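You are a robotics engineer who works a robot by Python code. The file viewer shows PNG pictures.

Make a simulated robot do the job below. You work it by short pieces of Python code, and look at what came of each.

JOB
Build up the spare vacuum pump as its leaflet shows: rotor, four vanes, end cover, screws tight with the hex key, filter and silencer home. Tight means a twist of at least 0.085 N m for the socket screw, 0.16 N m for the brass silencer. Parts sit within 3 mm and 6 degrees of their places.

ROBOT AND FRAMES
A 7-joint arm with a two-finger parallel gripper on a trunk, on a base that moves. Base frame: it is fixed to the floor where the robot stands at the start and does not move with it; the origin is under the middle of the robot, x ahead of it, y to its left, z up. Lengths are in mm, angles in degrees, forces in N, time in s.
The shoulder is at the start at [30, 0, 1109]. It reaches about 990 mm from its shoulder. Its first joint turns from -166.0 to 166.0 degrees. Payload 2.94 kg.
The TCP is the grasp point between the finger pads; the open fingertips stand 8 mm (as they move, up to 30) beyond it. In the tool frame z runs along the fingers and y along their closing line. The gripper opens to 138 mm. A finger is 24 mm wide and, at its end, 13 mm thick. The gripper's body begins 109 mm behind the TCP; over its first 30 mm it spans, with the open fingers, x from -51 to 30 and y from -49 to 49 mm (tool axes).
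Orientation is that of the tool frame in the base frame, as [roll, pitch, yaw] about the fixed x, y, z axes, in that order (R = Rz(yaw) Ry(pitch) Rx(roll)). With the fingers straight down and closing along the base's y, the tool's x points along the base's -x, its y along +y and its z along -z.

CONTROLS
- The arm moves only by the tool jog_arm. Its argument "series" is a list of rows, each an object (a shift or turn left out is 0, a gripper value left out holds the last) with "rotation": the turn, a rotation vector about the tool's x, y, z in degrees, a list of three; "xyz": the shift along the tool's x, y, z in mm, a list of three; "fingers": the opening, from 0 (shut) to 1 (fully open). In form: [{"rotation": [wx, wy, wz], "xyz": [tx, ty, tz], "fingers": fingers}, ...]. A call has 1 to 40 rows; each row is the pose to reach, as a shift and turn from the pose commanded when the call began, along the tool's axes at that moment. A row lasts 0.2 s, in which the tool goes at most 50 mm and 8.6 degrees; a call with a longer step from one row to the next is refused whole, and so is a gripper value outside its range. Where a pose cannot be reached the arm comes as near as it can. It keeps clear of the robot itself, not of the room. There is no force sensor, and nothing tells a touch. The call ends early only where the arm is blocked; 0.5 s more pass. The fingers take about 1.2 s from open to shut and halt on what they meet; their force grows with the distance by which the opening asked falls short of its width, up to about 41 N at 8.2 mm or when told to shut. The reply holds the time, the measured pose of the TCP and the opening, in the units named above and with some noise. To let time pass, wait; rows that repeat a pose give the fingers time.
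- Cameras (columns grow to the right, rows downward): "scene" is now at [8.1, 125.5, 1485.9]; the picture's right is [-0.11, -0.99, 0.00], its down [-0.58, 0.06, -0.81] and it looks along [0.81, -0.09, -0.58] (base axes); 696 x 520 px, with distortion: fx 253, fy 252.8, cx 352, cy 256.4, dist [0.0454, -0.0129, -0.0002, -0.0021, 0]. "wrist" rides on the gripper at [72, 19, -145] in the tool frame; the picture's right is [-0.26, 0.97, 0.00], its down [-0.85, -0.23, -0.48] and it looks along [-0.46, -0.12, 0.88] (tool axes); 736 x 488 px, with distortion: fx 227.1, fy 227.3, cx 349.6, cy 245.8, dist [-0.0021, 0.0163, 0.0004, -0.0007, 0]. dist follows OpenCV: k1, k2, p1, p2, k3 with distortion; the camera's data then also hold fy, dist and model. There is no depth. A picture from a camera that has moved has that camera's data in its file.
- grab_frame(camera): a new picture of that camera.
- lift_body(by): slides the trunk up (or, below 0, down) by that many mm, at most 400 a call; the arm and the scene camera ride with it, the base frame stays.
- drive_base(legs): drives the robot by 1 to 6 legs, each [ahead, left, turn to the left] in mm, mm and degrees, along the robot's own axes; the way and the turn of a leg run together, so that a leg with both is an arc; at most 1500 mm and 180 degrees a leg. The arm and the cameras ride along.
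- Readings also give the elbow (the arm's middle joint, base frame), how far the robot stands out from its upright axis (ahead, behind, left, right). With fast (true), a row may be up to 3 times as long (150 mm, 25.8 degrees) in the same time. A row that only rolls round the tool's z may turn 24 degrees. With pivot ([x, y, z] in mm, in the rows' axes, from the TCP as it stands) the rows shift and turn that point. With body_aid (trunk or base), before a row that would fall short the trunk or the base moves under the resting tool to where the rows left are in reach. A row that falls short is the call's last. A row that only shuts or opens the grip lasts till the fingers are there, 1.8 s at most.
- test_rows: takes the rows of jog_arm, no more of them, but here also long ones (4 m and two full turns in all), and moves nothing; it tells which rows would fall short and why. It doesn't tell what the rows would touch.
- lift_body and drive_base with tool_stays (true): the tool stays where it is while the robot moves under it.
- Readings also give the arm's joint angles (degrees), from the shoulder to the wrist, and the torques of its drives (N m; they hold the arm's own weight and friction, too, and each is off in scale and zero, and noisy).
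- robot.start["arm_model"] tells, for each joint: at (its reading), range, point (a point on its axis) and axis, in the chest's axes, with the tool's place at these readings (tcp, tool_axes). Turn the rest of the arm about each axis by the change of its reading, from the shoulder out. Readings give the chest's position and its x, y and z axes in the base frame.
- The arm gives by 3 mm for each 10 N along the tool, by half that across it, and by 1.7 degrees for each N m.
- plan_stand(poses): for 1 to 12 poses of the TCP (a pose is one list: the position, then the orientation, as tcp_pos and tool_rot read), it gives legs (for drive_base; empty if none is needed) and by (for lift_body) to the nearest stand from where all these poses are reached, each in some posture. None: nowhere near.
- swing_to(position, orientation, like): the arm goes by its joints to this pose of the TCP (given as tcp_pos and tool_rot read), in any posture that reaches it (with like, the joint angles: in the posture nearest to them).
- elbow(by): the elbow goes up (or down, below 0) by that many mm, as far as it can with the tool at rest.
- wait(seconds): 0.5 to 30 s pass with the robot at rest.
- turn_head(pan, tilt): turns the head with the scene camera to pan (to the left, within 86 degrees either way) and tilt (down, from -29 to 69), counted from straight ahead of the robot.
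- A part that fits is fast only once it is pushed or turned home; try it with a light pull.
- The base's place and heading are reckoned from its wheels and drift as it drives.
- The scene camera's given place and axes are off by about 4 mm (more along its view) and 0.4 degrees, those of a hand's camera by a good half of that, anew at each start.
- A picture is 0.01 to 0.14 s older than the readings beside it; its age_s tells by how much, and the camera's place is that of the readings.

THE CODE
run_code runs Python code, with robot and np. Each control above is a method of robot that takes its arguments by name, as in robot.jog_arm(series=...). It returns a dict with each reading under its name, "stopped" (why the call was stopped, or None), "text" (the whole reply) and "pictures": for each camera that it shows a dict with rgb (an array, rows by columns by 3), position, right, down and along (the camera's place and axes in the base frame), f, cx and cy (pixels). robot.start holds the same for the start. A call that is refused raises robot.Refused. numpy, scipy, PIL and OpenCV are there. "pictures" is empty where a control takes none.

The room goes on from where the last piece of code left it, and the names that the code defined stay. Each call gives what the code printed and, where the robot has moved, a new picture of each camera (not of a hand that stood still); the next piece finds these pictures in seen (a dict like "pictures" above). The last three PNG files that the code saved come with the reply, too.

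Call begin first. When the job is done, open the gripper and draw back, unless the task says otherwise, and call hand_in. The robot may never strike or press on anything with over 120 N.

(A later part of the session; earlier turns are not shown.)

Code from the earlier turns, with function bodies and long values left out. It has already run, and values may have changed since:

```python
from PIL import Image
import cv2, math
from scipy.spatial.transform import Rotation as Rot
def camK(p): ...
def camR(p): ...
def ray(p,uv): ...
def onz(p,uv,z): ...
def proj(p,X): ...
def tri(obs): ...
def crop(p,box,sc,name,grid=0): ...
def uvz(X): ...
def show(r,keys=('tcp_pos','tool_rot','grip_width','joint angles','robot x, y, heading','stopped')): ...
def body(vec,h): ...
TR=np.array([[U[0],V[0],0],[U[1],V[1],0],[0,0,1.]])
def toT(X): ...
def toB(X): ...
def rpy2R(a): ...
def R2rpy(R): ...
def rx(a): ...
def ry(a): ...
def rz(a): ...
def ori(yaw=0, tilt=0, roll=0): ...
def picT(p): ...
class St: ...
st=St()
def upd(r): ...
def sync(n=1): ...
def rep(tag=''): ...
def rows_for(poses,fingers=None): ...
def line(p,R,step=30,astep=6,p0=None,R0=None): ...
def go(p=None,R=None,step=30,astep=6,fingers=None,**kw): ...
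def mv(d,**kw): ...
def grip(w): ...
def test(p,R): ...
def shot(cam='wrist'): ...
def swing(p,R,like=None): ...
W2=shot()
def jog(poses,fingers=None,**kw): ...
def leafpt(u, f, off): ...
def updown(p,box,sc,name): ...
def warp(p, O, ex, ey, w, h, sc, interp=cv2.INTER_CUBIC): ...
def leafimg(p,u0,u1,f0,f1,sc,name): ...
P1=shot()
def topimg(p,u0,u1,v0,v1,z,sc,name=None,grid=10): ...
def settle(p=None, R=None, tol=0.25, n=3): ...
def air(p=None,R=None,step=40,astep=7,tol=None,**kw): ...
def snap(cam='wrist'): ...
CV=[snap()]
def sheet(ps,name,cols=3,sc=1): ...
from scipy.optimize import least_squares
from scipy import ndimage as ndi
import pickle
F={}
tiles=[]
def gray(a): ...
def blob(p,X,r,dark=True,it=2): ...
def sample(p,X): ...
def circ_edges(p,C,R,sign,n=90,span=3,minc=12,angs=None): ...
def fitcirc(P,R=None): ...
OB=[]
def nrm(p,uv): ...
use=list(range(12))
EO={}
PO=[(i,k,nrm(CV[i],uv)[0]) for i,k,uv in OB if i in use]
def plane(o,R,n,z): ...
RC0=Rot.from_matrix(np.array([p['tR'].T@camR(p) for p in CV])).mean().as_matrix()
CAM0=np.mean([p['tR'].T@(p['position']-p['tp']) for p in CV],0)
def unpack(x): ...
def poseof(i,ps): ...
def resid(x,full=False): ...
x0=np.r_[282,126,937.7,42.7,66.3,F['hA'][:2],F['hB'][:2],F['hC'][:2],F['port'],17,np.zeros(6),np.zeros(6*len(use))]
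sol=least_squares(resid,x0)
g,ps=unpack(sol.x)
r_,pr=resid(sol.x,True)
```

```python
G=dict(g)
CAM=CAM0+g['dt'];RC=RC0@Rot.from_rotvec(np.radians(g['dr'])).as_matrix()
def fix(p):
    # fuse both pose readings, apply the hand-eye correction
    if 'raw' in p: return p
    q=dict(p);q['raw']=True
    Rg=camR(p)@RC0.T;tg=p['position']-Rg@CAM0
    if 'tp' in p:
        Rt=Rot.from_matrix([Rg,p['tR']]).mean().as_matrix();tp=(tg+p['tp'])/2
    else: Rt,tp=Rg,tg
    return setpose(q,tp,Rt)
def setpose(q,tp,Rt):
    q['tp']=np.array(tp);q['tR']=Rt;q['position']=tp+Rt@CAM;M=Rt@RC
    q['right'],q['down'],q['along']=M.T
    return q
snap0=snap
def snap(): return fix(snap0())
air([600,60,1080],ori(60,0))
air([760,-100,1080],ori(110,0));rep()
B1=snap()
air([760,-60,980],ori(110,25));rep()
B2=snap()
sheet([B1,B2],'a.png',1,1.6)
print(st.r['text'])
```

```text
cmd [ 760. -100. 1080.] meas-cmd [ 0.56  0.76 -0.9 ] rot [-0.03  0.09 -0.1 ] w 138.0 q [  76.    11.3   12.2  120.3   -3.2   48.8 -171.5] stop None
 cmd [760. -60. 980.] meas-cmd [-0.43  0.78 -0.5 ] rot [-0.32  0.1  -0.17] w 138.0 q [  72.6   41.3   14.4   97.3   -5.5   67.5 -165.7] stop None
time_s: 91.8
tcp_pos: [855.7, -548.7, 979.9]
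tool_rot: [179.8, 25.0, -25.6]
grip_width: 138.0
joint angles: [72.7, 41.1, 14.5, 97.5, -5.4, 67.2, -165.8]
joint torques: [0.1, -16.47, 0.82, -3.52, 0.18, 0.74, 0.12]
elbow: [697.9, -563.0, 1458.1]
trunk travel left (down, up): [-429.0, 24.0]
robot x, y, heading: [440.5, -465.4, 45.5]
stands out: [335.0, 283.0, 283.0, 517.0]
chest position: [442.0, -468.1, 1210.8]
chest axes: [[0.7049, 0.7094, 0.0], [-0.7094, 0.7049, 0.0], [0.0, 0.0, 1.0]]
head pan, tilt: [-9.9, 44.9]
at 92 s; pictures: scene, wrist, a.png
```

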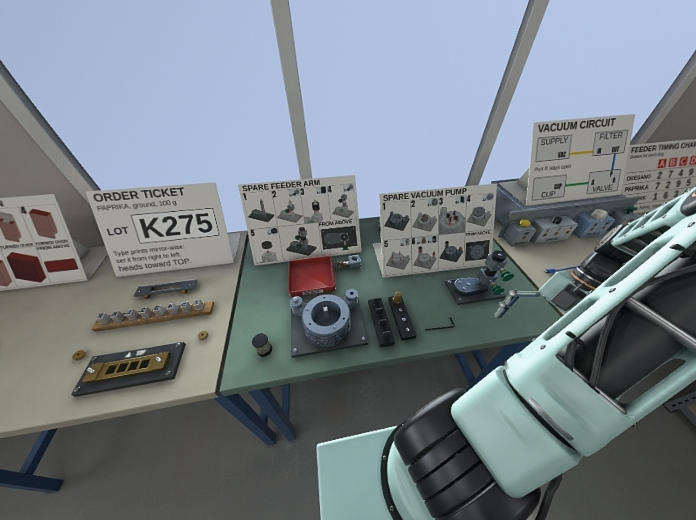

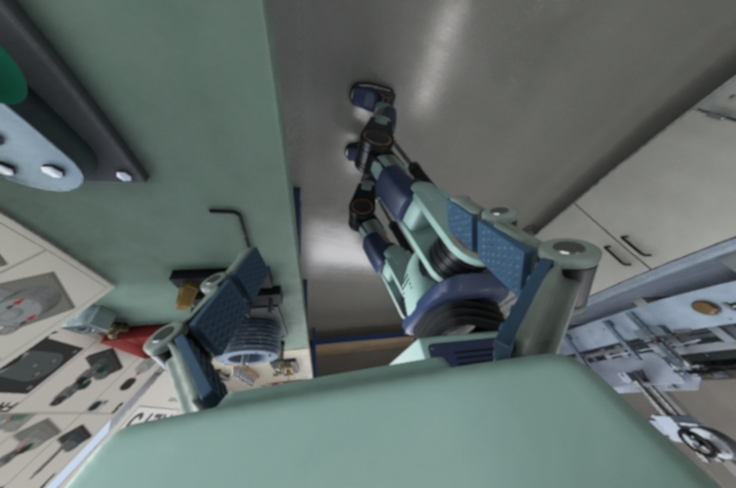

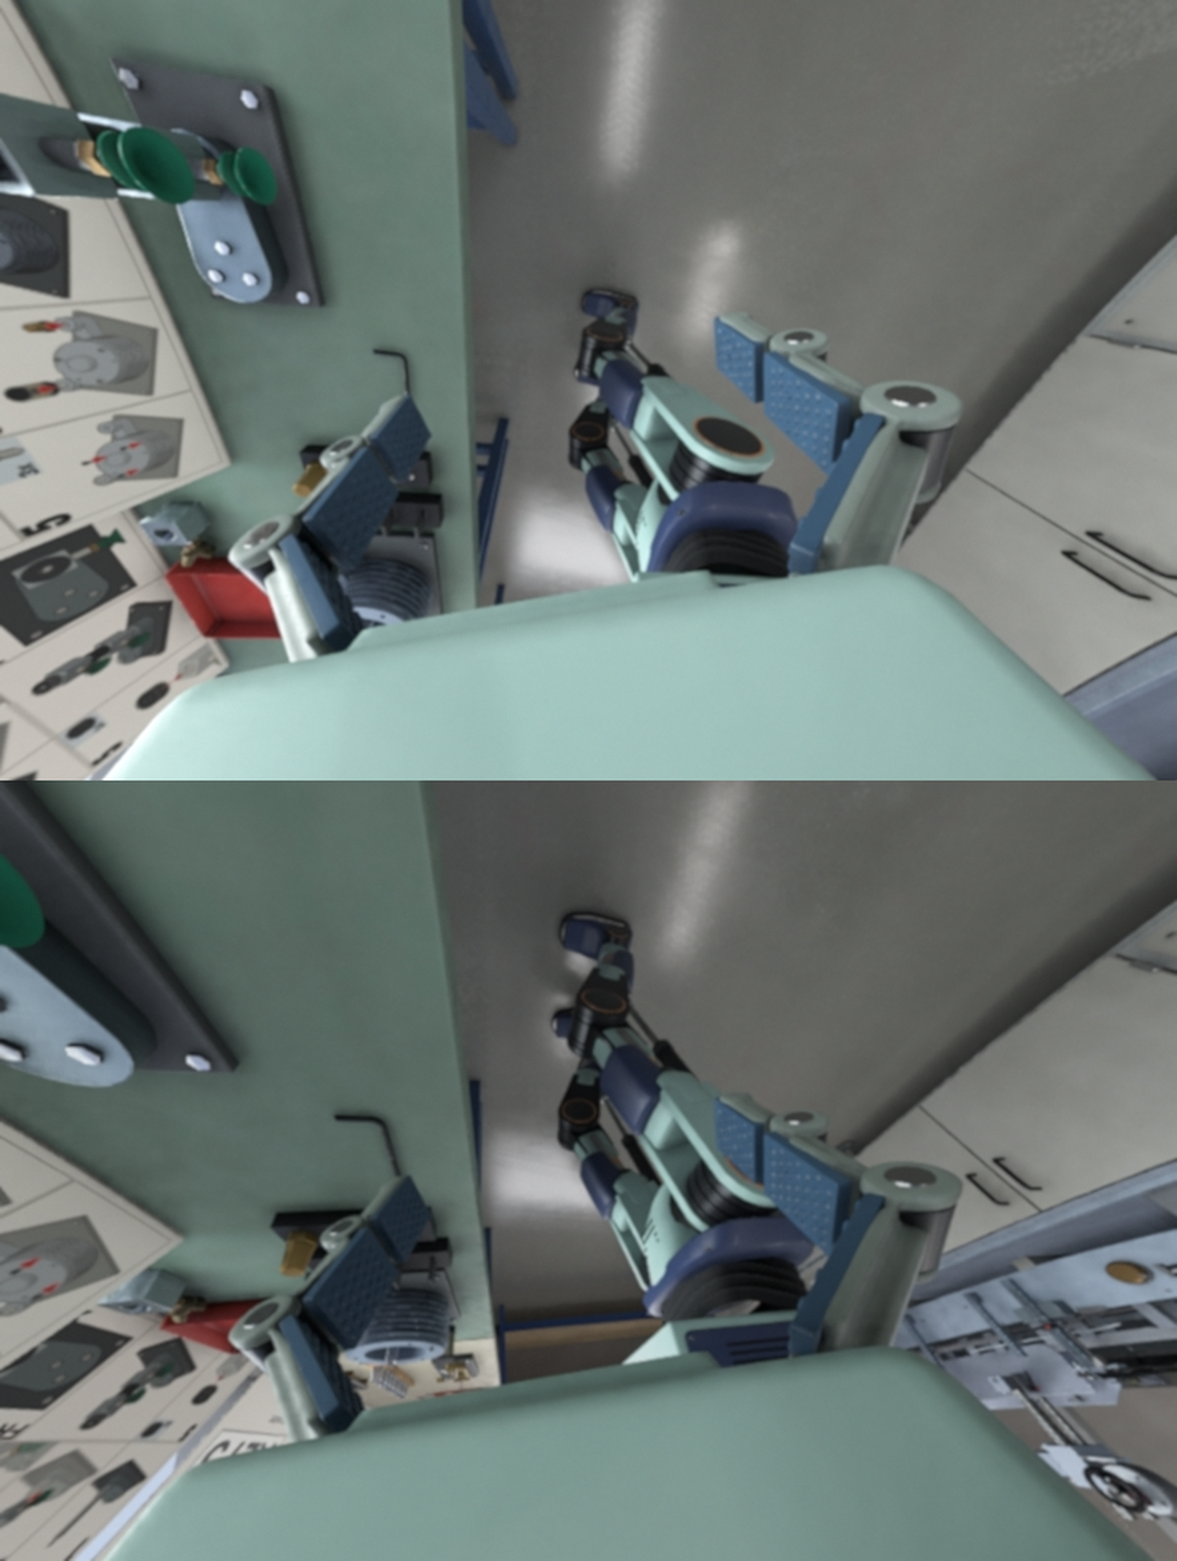

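```python
air([800,-150,1050],ori(90,0));rep()
air([800,-150,1000],ori(90,-10));rep()
def sideimg(p,u,v0,v1,z0,z1,sc,grid=50):
    from PIL import ImageDraw
    im=Image.fromarray(warp(p,[u,v0,z1],[0,1,0],[0,0,-1],v1-v0,z1-z0,sc));d=ImageDraw.Draw(im)
    for v in range(int(np.ceil(v0/grid))*grid,int(v1)+1,grid):
        X=(v-v0)*sc;d.text((X+2,2),str(v),fill=(255,255,0))
        for z in range(int(np.ceil(z0/grid))*grid,int(z1)+1,grid):
            Y=(z1-z)*sc;d.ellipse([X-1,Y-1,X+1,Y+1],fill=(255,0,0))
    for z in range(int(np.ceil(z0/grid))*grid,int(z1)+1,grid): d.text((2,(z1-z)*sc-5),str(z),fill=(255,255,0))
    return im
air([700,-150,1000],ori(90,35));rep()
B3=snap();print(B3['position'])
sheet([sideimg(p,u,-500,50,500,1150,1.2) for p,u in[(B3,500),(B2,500),(CV[5],330)]],'a.png',3)
```

```text
cmd [ 800. -150. 1050.] meas-cmd [-0.29 -2.35  1.4 ] rot [ 0.  -0.1  0.6] w 138.0 q [  81.7   16.4    8.7  118.7   -3.4   44.9 -161.1] stop None
 cmd [ 800. -150. 1000.] meas-cmd [ 0.41 -1.07 -0.5 ] rot [0.2  0.   0.43] w 138.0 q [  76.4   17.9    5.   129.3  -11.4   23.7 -151.7] stop None
 cmd [ 700. -150. 1000.] meas-cmd [ 1.83  1.13 -1.6 ] rot [ 0.41  0.3  -0.19] w 138.0 q [  85.5   35.1   11.9  109.9    3.3   69.5 -165.3] stop None
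[ 841.76 -167.01 1073.13]
at 97 s; pictures: scene, wrist, a.png
```

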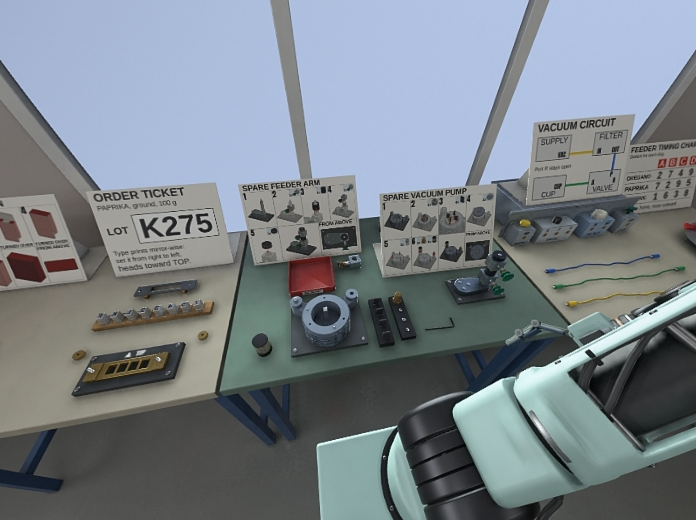

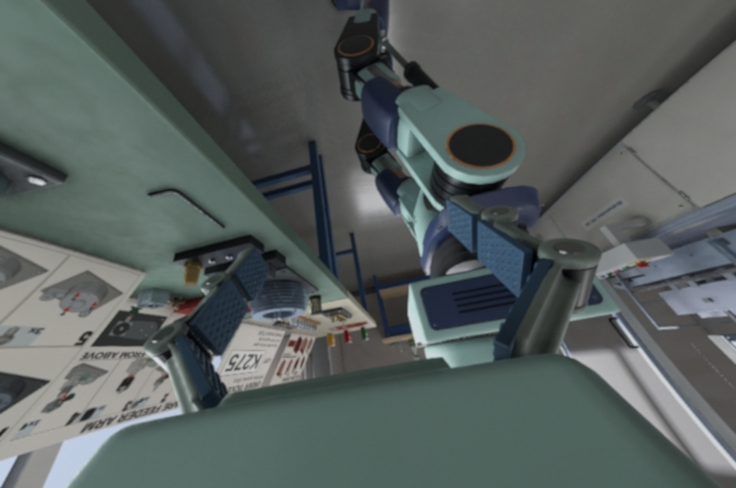

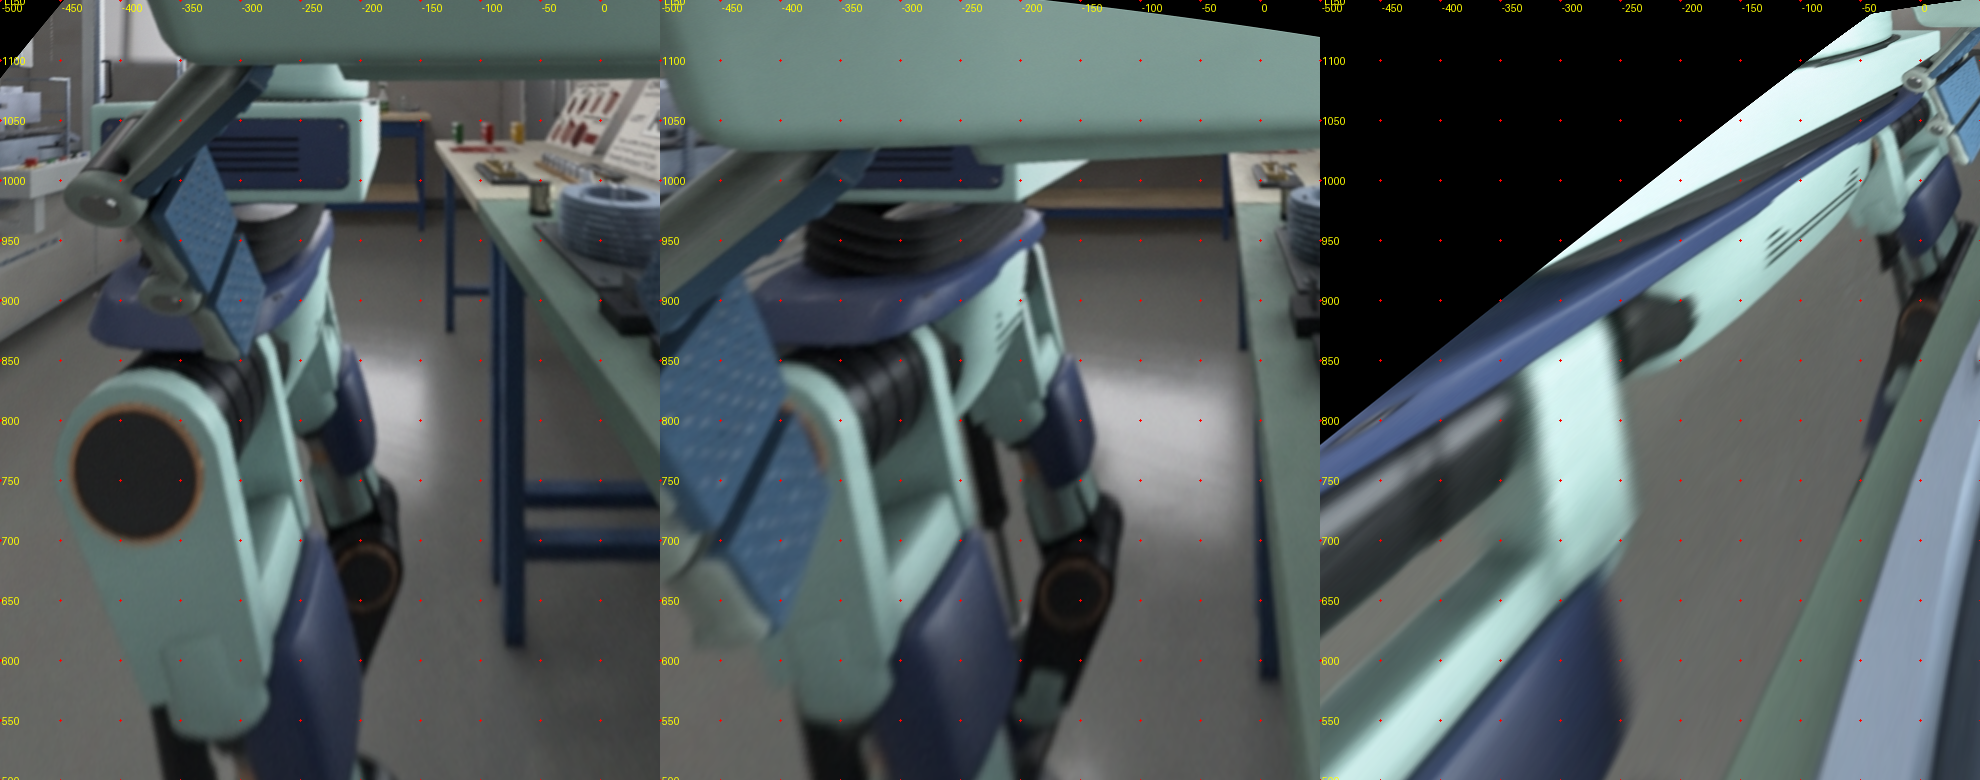

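```python
air([780,-80,1150],ori(70,0))
air([560,100,1230],ori(0,0));rep()
r=upd(robot.lift_body(by=24));sync()
def rob():
    x=st.r['robot x, y, heading'];c=toT(st.r['chest position']);return np.r_[toT(x[:2]+[0])[:2],x[2]-math.degrees(math.atan2(TR[1,1],TR[0,1]))],c
r=upd(robot.drive_base(legs=[[0,-270,0],[110,0,0]]));sync();print(r['text']);print(rob())
r=upd(robot.turn_head(pan=0,tilt=60))
```

```text
cmd [ 560.  100. 1230.] meas-cmd [ 0.46 -0.53 -0.2 ] rot [ 0.   0.3 -0.1] w 138.0 q [ 46.6   3.   24.7 103.5  -1.2  73.8 -21.3] stop None
time_s: 108.0
tcp_pos: [1082.5, -395.5, 1252.4]
tool_rot: [179.9, -0.1, -134.7]
grip_width: 138.0
joint angles: [50.0, 3.0, 28.3, 103.3, -1.3, 74.1, -21.1]
joint torques: [0.16, -8.42, -0.07, -6.06, -0.06, 0.27, 0.16]
elbow: [766.7, -535.7, 1590.0]
trunk travel left (down, up): [-451.0, 3.0]
robot x, y, heading: [696.2, -568.5, 46.0]
stands out: [447.0, 283.0, 283.0, 283.0]
chest position: [696.1, -569.9, 1231.4]
chest axes: [[0.6993, 0.7148, -0.0006], [-0.7148, 0.6993, 0.0], [0.0004, 0.0004, 1.0]]
head pan, tilt: [-9.9, 44.9]
(array([ 661.59, -185.99,    1.2 ]), array([ 662.51, -187.05, 1231.4 ]))
at 109 s; pictures: scene, wrist
```

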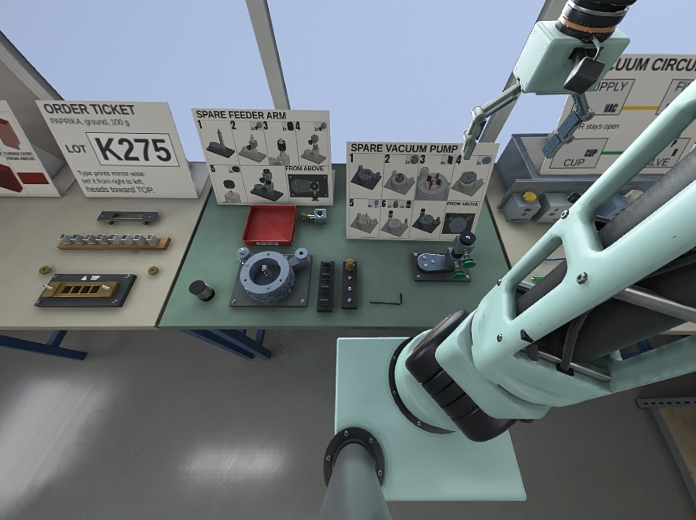

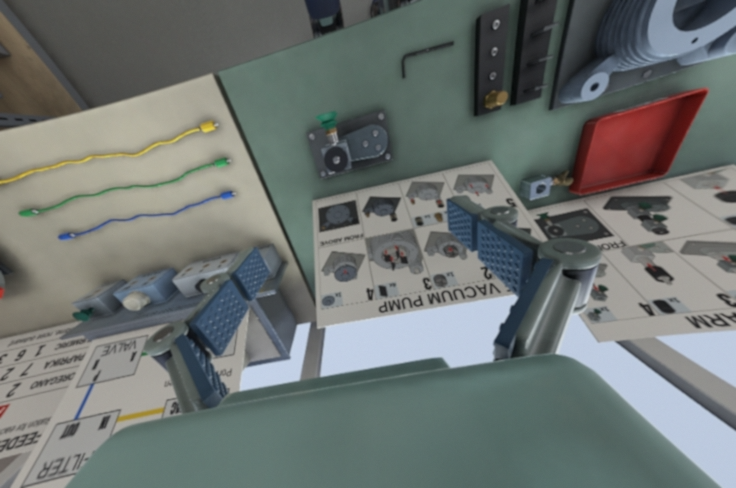

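```python
S=picT(seen['scene'])
print('edge',onz(S,(160,326),845),onz(S,(440,327),845))
print('port',onz(S,(301.5,252),911),'chest',onz(S,(337,338),1231-140))
Wn=snap();print('port',onz(Wn,(595,88),911))
test([700,500,1240],ori(0,10))
```

```text
edge [-13.34 -13.95 845.  ] [776.33  -8.46 845.  ]
port [368.  195.4 911. ] chest [ 498.84  -97.06 1091.  ]
port [368.3  201.63 911.  ]
every row is in reach
at 110 s; pictures: scene, wrist
```

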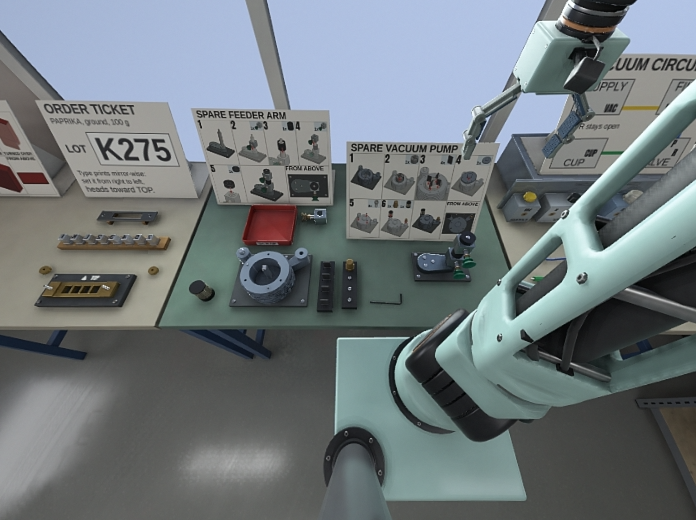

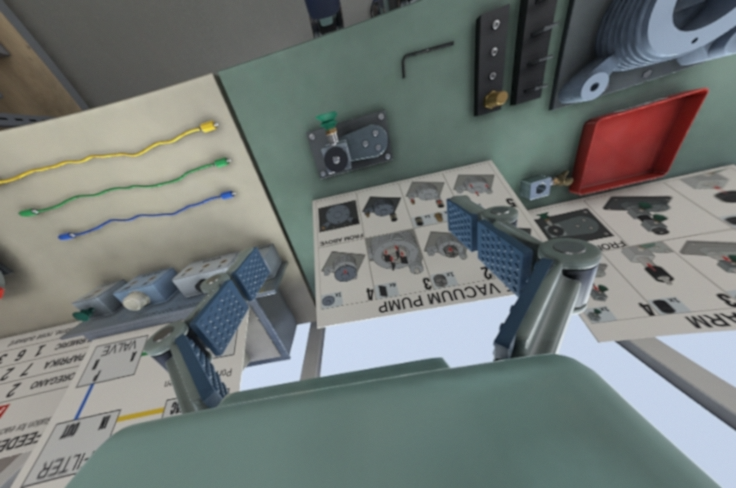

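```python
r=upd(robot.drive_base(legs=[[55,0,0]]));sync();print(r['text']);print(rob())
air([720,520,1200],ori(0,5));rep();print(toT(st.r['elbow']))
R1=snap()
```

```text
time_s: 110.9
tcp_pos: [1120.7, -356.8, 1253.4]
tool_rot: [179.9, -0.1, -134.8]
grip_width: 138.0
joint angles: [50.0, 3.0, 28.3, 103.3, -1.3, 74.1, -21.1]
joint torques: [-0.15, -8.35, 0.11, -5.86, -0.05, 0.17, 0.13]
elbow: [804.7, -498.6, 1588.1]
trunk travel left (down, up): [-451.0, 3.0]
robot x, y, heading: [732.2, -531.7, 45.6]
stands out: [447.0, 283.0, 283.0, 283.0]
chest position: [733.9, -531.9, 1231.0]
chest axes: [[0.7001, 0.7141, -0.0004], [-0.7141, 0.7001, 0.0], [0.0003, 0.0003, 1.0]]
head pan, tilt: [0.1, 60.0]
(array([ 660.84, -134.52,    0.8 ]), array([ 662.18, -133.45, 1231.  ]))
 cmd [ 720.  520. 1200.] meas-cmd [-0.49 -0.38 -0.1 ] rot [ 0.4   0.1  -0.29] w 138.0 q [ 20.7  40.5  27.4  60.7 -17.9  77.1   4.3] stop None
[ 731.94  140.44 1484.9 ]
at 114 s; pictures: scene, wrist
```

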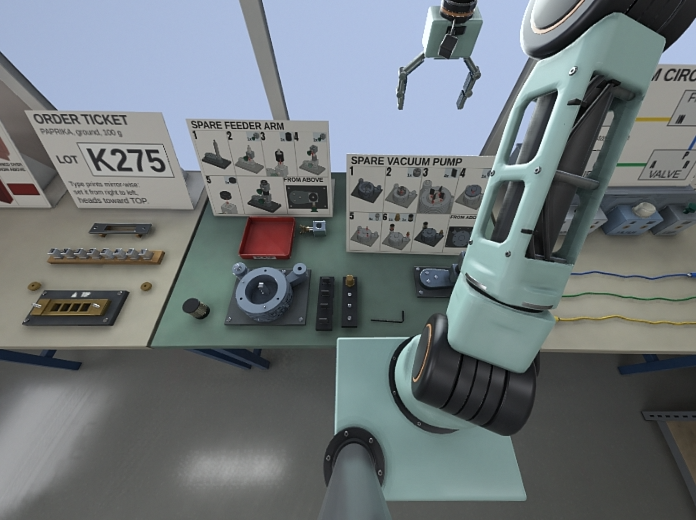

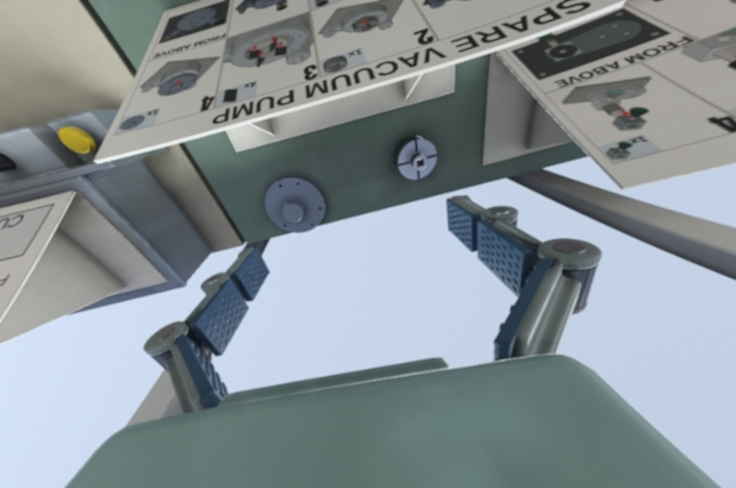

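```python
air([720,540,1170],ori(-90,0));rep()
R2=snap()
air([720,540,1170],ori(90,0));rep()
R3=snap()
sheet([R2,R3],'a.png',1,1.6)
```

```text
cmd [ 720.  540. 1170.] meas-cmd [-0.85  1.26  0.5 ] rot [0.4 0.4 0.2] w 138.0 q [10.2 49.3 10.2 46.3 -7.3 84.5 87.7] stop None
 cmd [ 720.  540. 1170.] meas-cmd [ 0.36 -0.79  0.9 ] rot [ 0.2 -0.  -0.3] w 138.0 q [ 21.6  53.2  40.5  46.9 -31.5  87.9 -82.1] stop None
at 125 s; pictures: scene, wrist, a.png
```

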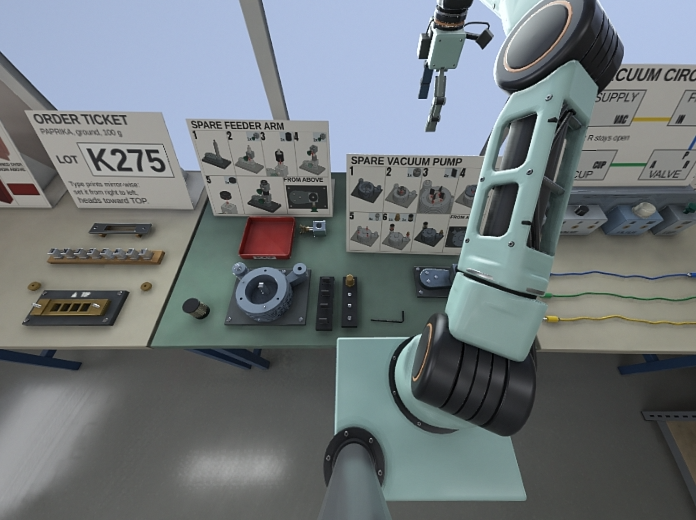

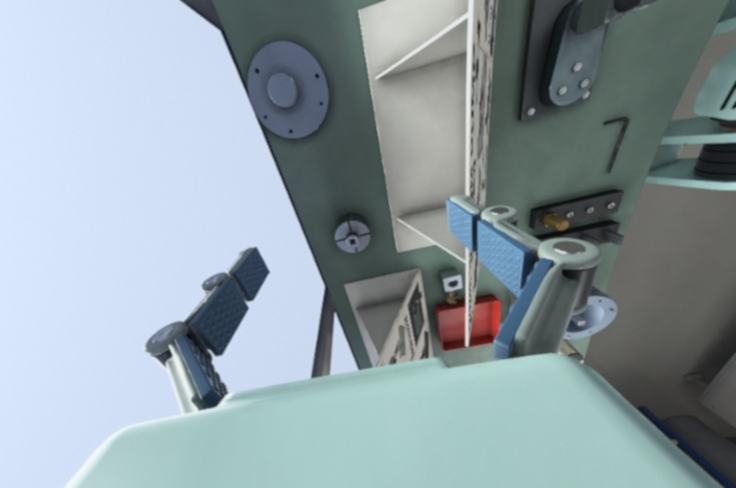

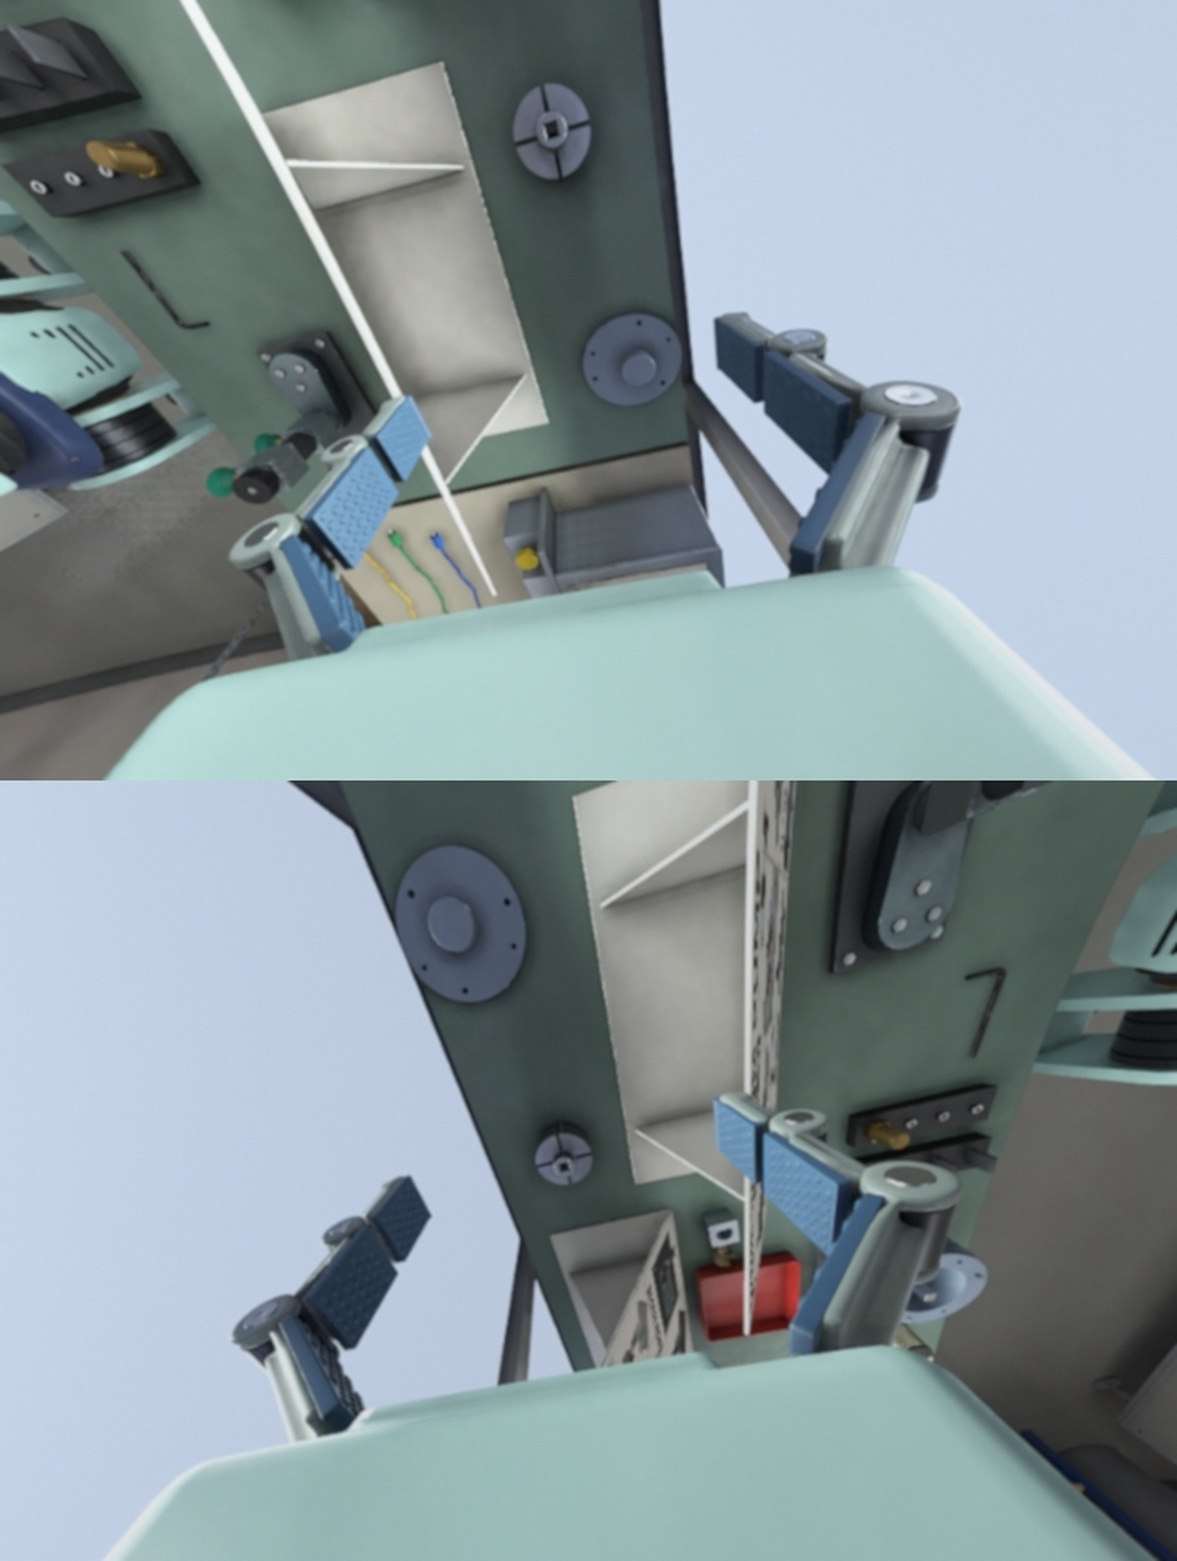

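```python
print('hub',tri([(R1,(420,161.5)),(R2,(345.3,80.5)),(R3,(352.5,241.5))]))
print('knob',tri([(R1,(292,213.5)),(R2,(399.5,230.5)),(R3,(281,90))]))
print('foot corner L',tri([(R1,(455,93)),(R2,(277,39)),(R3,(397,251.5))]))
print('foot corner R',tri([(R1,(236,152)),(R2,(342,264)),(R3,(358.5,10))]))
print('leaf TR',tri([(R1,(96,162)),(R2,(309,372))]))
print('leaf TL',tri([(R1,(627,4)),(R3,(467,346))]))
print('feeder TR',tri([(R1,(621,187)),(fix(W2),(443,190))]))
print('sill',[onz(R2,uv,843) for uv in[(400,0),(412,0),(430,275),(438,275)]])
print('mullion',[onz(R2,(432,237),z) for z in(843,800,750)],onz(R3,(222,29),843))
for z in (880,885,890,895,900):
    print(z,[fitcirc(circ_edges(p,[590,583,z],35,-1,span=7,minc=8))[0] for p in(R1,R2,R3)])
sheet([topimg(p,530,650,520,640,890,5) for p in(R1,R2,R3)]+[topimg(p,780,930,530,680,852,4) for p in(R1,R2,R3)],'a.png',3)
```

```text
hub (array([593.01, 568.58, 915.55]), array([0.92, 1.6 , 1.11]))
knob (array([863.4 , 612.02, 880.06]), array([1.17, 0.83, 0.82]))
foot corner L (array([511.04, 484.74, 860.29]), array([2.3 , 1.32, 2.14]))
foot corner R (array([923.47, 469.97, 858.76]), array([0.55, 0.57, 0.93]))
leaf TR (array([ 921.9 ,  429.72, 1117.05]), array([0.12, 0.12]))
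leaf TL (array([ 510.9 ,  443.17, 1120.02]), array([1.49, 1.49]))
feeder TR (array([ 452.56,  588.5 , 1115.19]), array([1.66, 1.66]))
sill [array([513.94, 675.13, 843.  ]), array([518.63, 692.14, 843.  ]), array([1021.98,  671.82,  843.  ]), array([1027.28,  691.3 ,  843.  ])]
mullion [array([916.52, 686.62, 843.  ]), array([941.02, 698.43, 800.  ]), array([969.51, 712.16, 750.  ])] [961.6  674.38 843.  ]
880 [array([589.69, 573.9 ,  37.59]), array([591.82, 569.37,  37.49]), array([585.33, 570.74,  37.36])]
885 [array([590.82, 572.51,  37.23]), array([592.48, 569.21,  37.07]), array([587.39, 570.14,  37.12])]
890 [array([592.02, 570.97,  36.77]), array([593.14, 569.15,  36.62]), array([589.94, 569.58,  36.56])]
895 [array([593.49, 569.25,  36.42]), array([593.84, 568.98,  36.24]), array([592.06, 568.99,  36.28])]
900 [array([594.51, 567.96,  35.91]), array([594.51, 568.75,  35.78]), array([594.38, 568.17,  35.98])]
at 125 s; pictures: a.png
```

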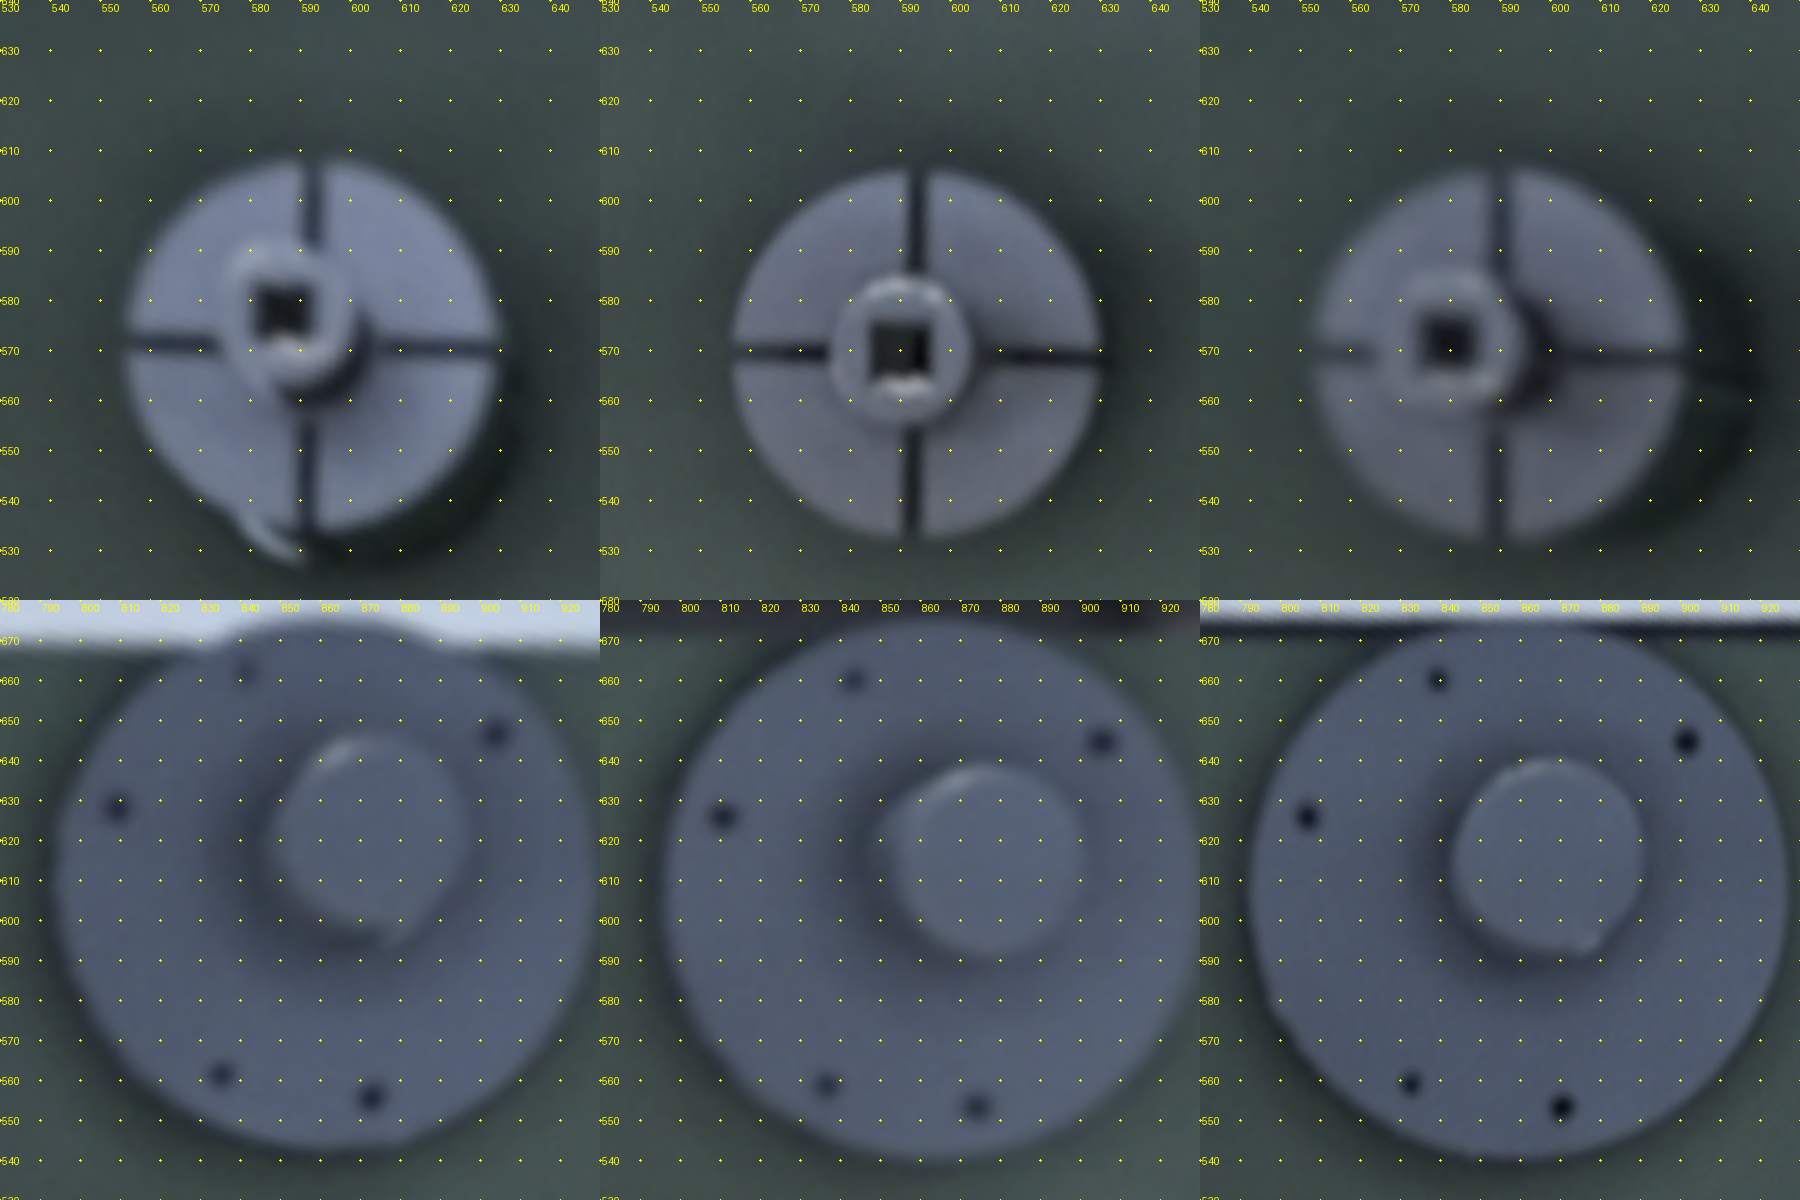

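```python
air([720,520,1200],ori(0,15));rep()
FV={}
for w in (138,90,60,42,26,12,0):
    grip(w);p=snap();FV[w]=p;print(w,st.w)
def toolpic(p):
    q=dict(p);q.pop('g',None);return setpose(q,np.zeros(3),np.eye(3))
def crp(p,box,sc,grid=10):
    crop(p,box,sc,'/tmp/_c.png',grid);return np.array(Image.open('/tmp/_c.png'))
sheet([crp(FV[w],(290,170,430,280),4.5) for w in(60,42,26,12,0)]+[crp(FV[138],(400,170,540,280),4.5)],'a.png',3)
```

```text
cmd [ 720.  520. 1200.] meas-cmd [-0.14 -0.73  0.3 ] rot [-0.1   0.19 -0.45] w 138.0 q [ 24.7  32.4  28.   75.7 -16.2  60.6   5. ] stop None
138 138.0
90 90.2
60 60.1
42 42.0
26 26.0
12 12.1
0 0.0
at 135 s; pictures: scene, wrist, _c.png, a.png
```

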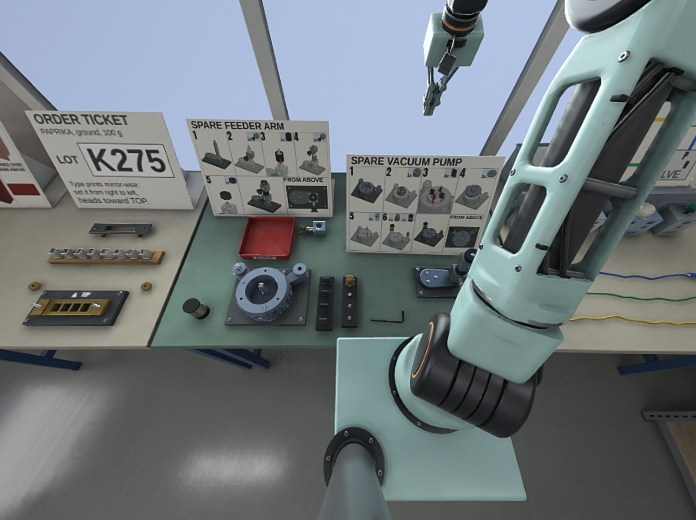

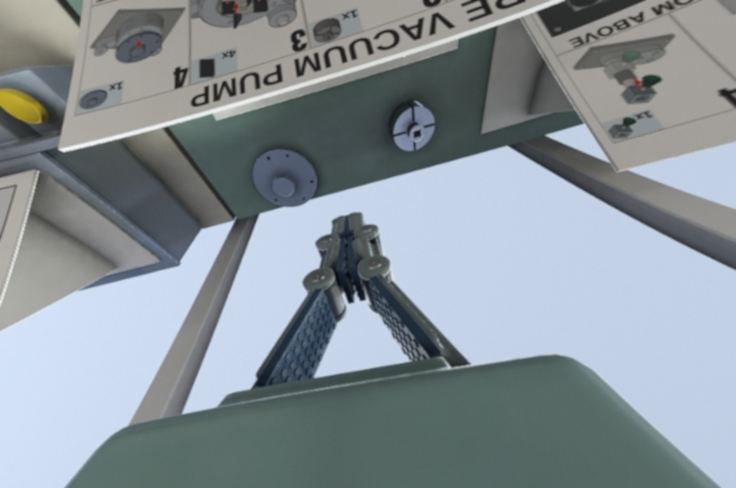

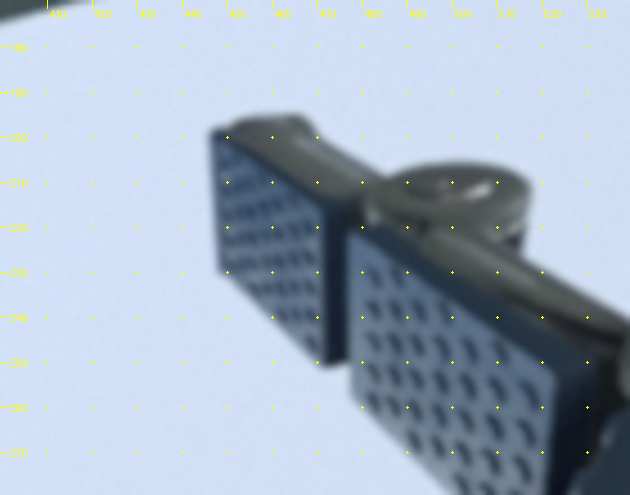

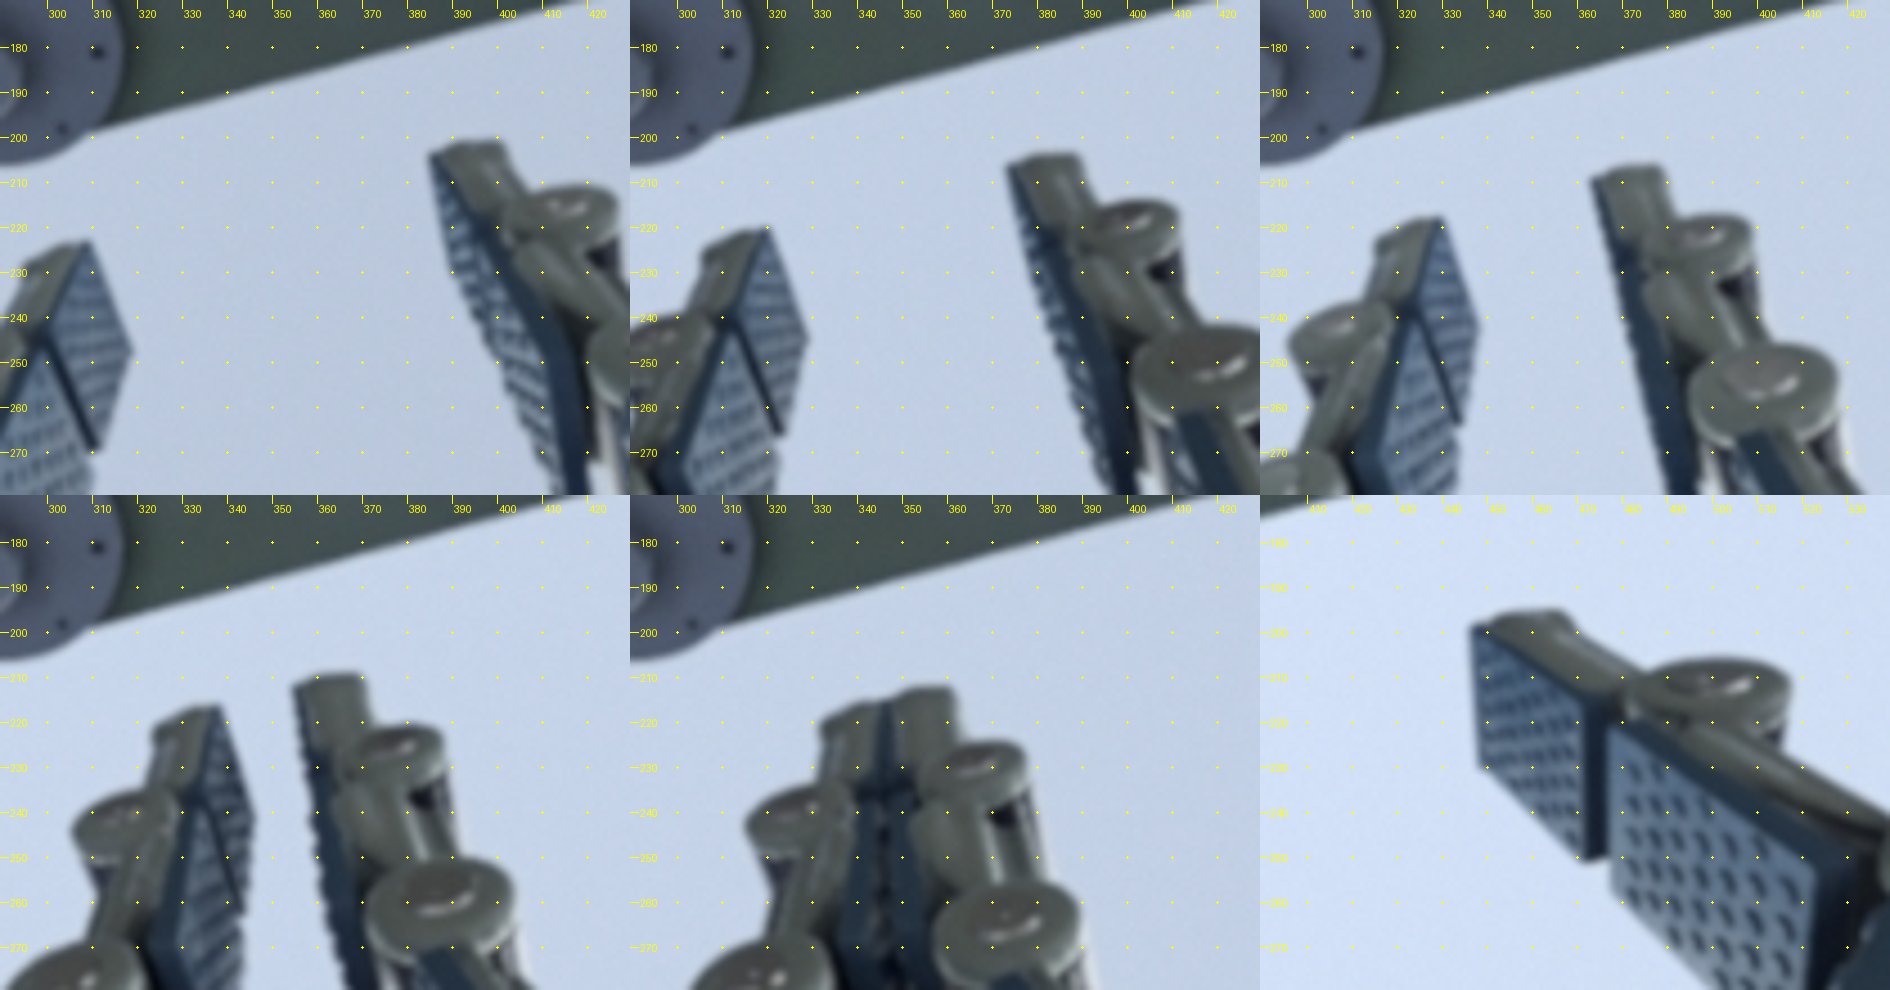

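```python
TP=toolpic(FV[0])
def ony(p,uv,y): o,d=ray(p,uv);return o+d*(y-o[1])/d[1]
def onx(p,uv,x): o,d=ray(p,uv);return o+d*(x-o[0])/d[0]
print(CAM)
cor={138:((257,247),(269.5,272),(446,198.3),(448,230)),60:((309.3,222.7),(319.3,247.5),(384.5,203.3),None),42:((320.2,219.8),(329.3,244.7),(372.8,206),None),26:((329.7,217.6),(338.4,242.3),(362.8,208.7),None),12:((338.2,216.0),(346.5,240.5),(354.2,211.8),None)}
for w,(a,b,c,d) in cor.items():
    # both near corners share x and z and are w apart
    oa,da=ray(TP,a);oc,dc=ray(TP,c)
    t=np.linalg.lstsq(np.c_[-da,dc],[0,w,0],rcond=None)[0]
    A=oa+da*t[0];Cc=oc+dc*t[1]
    B=onz(TP,b,A[2])
    print(w,A,Cc,'far',B,'| y-plane',ony(TP,a,-w/2),ony(TP,b,-w/2),'| x=12',onx(TP,a,12),onx(TP,b,-12))
print('pad root',ony(TP,(471,216),69),ony(TP,(471.5,251),69))
```

```text
[  70.59   17.63 -141.05]
138 [ 10.58 -68.9    7.13] [11.24 69.1   7.39] far [-12.49 -69.42   7.13] | y-plane [ 10.51 -69.     7.31] [-12.09 -69.     6.41] | x=12 [ 12.   -66.85   3.63] [-12.   -68.91   6.26]
60 [ 12.57 -30.    24.67] [12.57 30.   24.67] far [-10.53 -29.56  24.67] | y-plane [ 12.57 -30.    24.66] [-11.28 -30.    26.21] | x=12 [ 12.   -30.47  26.29] [-12.   -30.42  27.67]
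42 [ 12.65 -20.97  24.63] [12.8  21.03 24.69] far [-10.18 -20.75  24.63] | y-plane [ 12.6  -21.    24.76] [-10.72 -21.    25.73] | x=12 [ 12.   -21.4   26.48] [-12.   -21.61  28.36]
26 [ 13.53 -12.7   21.56] [13.77 13.29 21.65] far [ -8.52 -12.3   21.56] | y-plane [ 12.97 -13.    23.15] [-10.36 -13.    25.34] | x=12 [ 12.   -13.52  25.91] [-12.   -13.62  28.71]
12 [15.66 -5.02 14.23] [15.71  6.98 14.25] far [-5.1  -4.53 14.23] | y-plane [13.29 -6.   20.93] [-10.13  -6.    24.56] | x=12 [12.   -6.53 24.59] [-12.    -6.55  28.39]
pad root [ 12.16  69.   -27.95] [ -9.97  69.   -27.83]
at 135 s; pictures: none, as the robot has not moved
```

```python
LA=np.array([510.9,443.2,1120]);LB=np.array([921.9,429.7,1117])
def segd(a,b,c,d):
    t=np.linspace(0,1,60)[:,None];P=a+(b-a)*t;Q=c+(d-c)*t
    return np.linalg.norm(P[:,None]-Q[None],axis=-1).min()
def clr():
    e=toT(st.r['elbow']);w=st.mp-272*st.mR[:,2];c=st.mp+st.mR@CAM
    print('  clear: forearm %.0f hand %.0f cam %.0f'%(segd(e,w,LA,LB),segd(w,st.mp+30*st.mR[:,2],LA,LB),segd(c,c-60*st.mR[:,2],LA,LB)),'elbow',e)
grip(75)
RCov=ori(-15.6,12)
air([850,560,1165],RCov);rep();clr()
air([858,600,1075],RCov,step=25);rep();clr()
r=upd(robot.elbow(by=60));rep();clr()
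K1=snap()
```

```text
cmd [ 850.  560. 1165.] meas-cmd [ 0.68 -1.24  0.6 ] rot [ 0.38 -0.51  0.12] w 74.5 q [ 26.2  46.5  20.5  55.2 -16.8  68.1   7.4] stop None
  clear: forearm 317 hand 134 cam 173 elbow [ 772.89  157.84 1453.6 ]
 cmd [ 858.  600. 1075.] meas-cmd [0.11 0.29 0.6 ] rot [-0.07  0.12  0.22] w 74.5 q [ 23.2  60.   18.5  43.9 -17.6  66.1   6.4] stop None
  clear: forearm 236 hand 157 cam 112 elbow [ 775.34  203.31 1383.7 ]
 cmd [ 858.  600. 1075.] meas-cmd [0.11 0.29 0.7 ] rot [-0.07  0.12  0.22] w 74.5 q [ 23.2  60.   18.5  43.9 -17.6  66.1   6.4] stop None
  clear: forearm 236 hand 157 cam 112 elbow [ 775.34  203.31 1383.7 ]
at 141 s; pictures: scene, wrist
```

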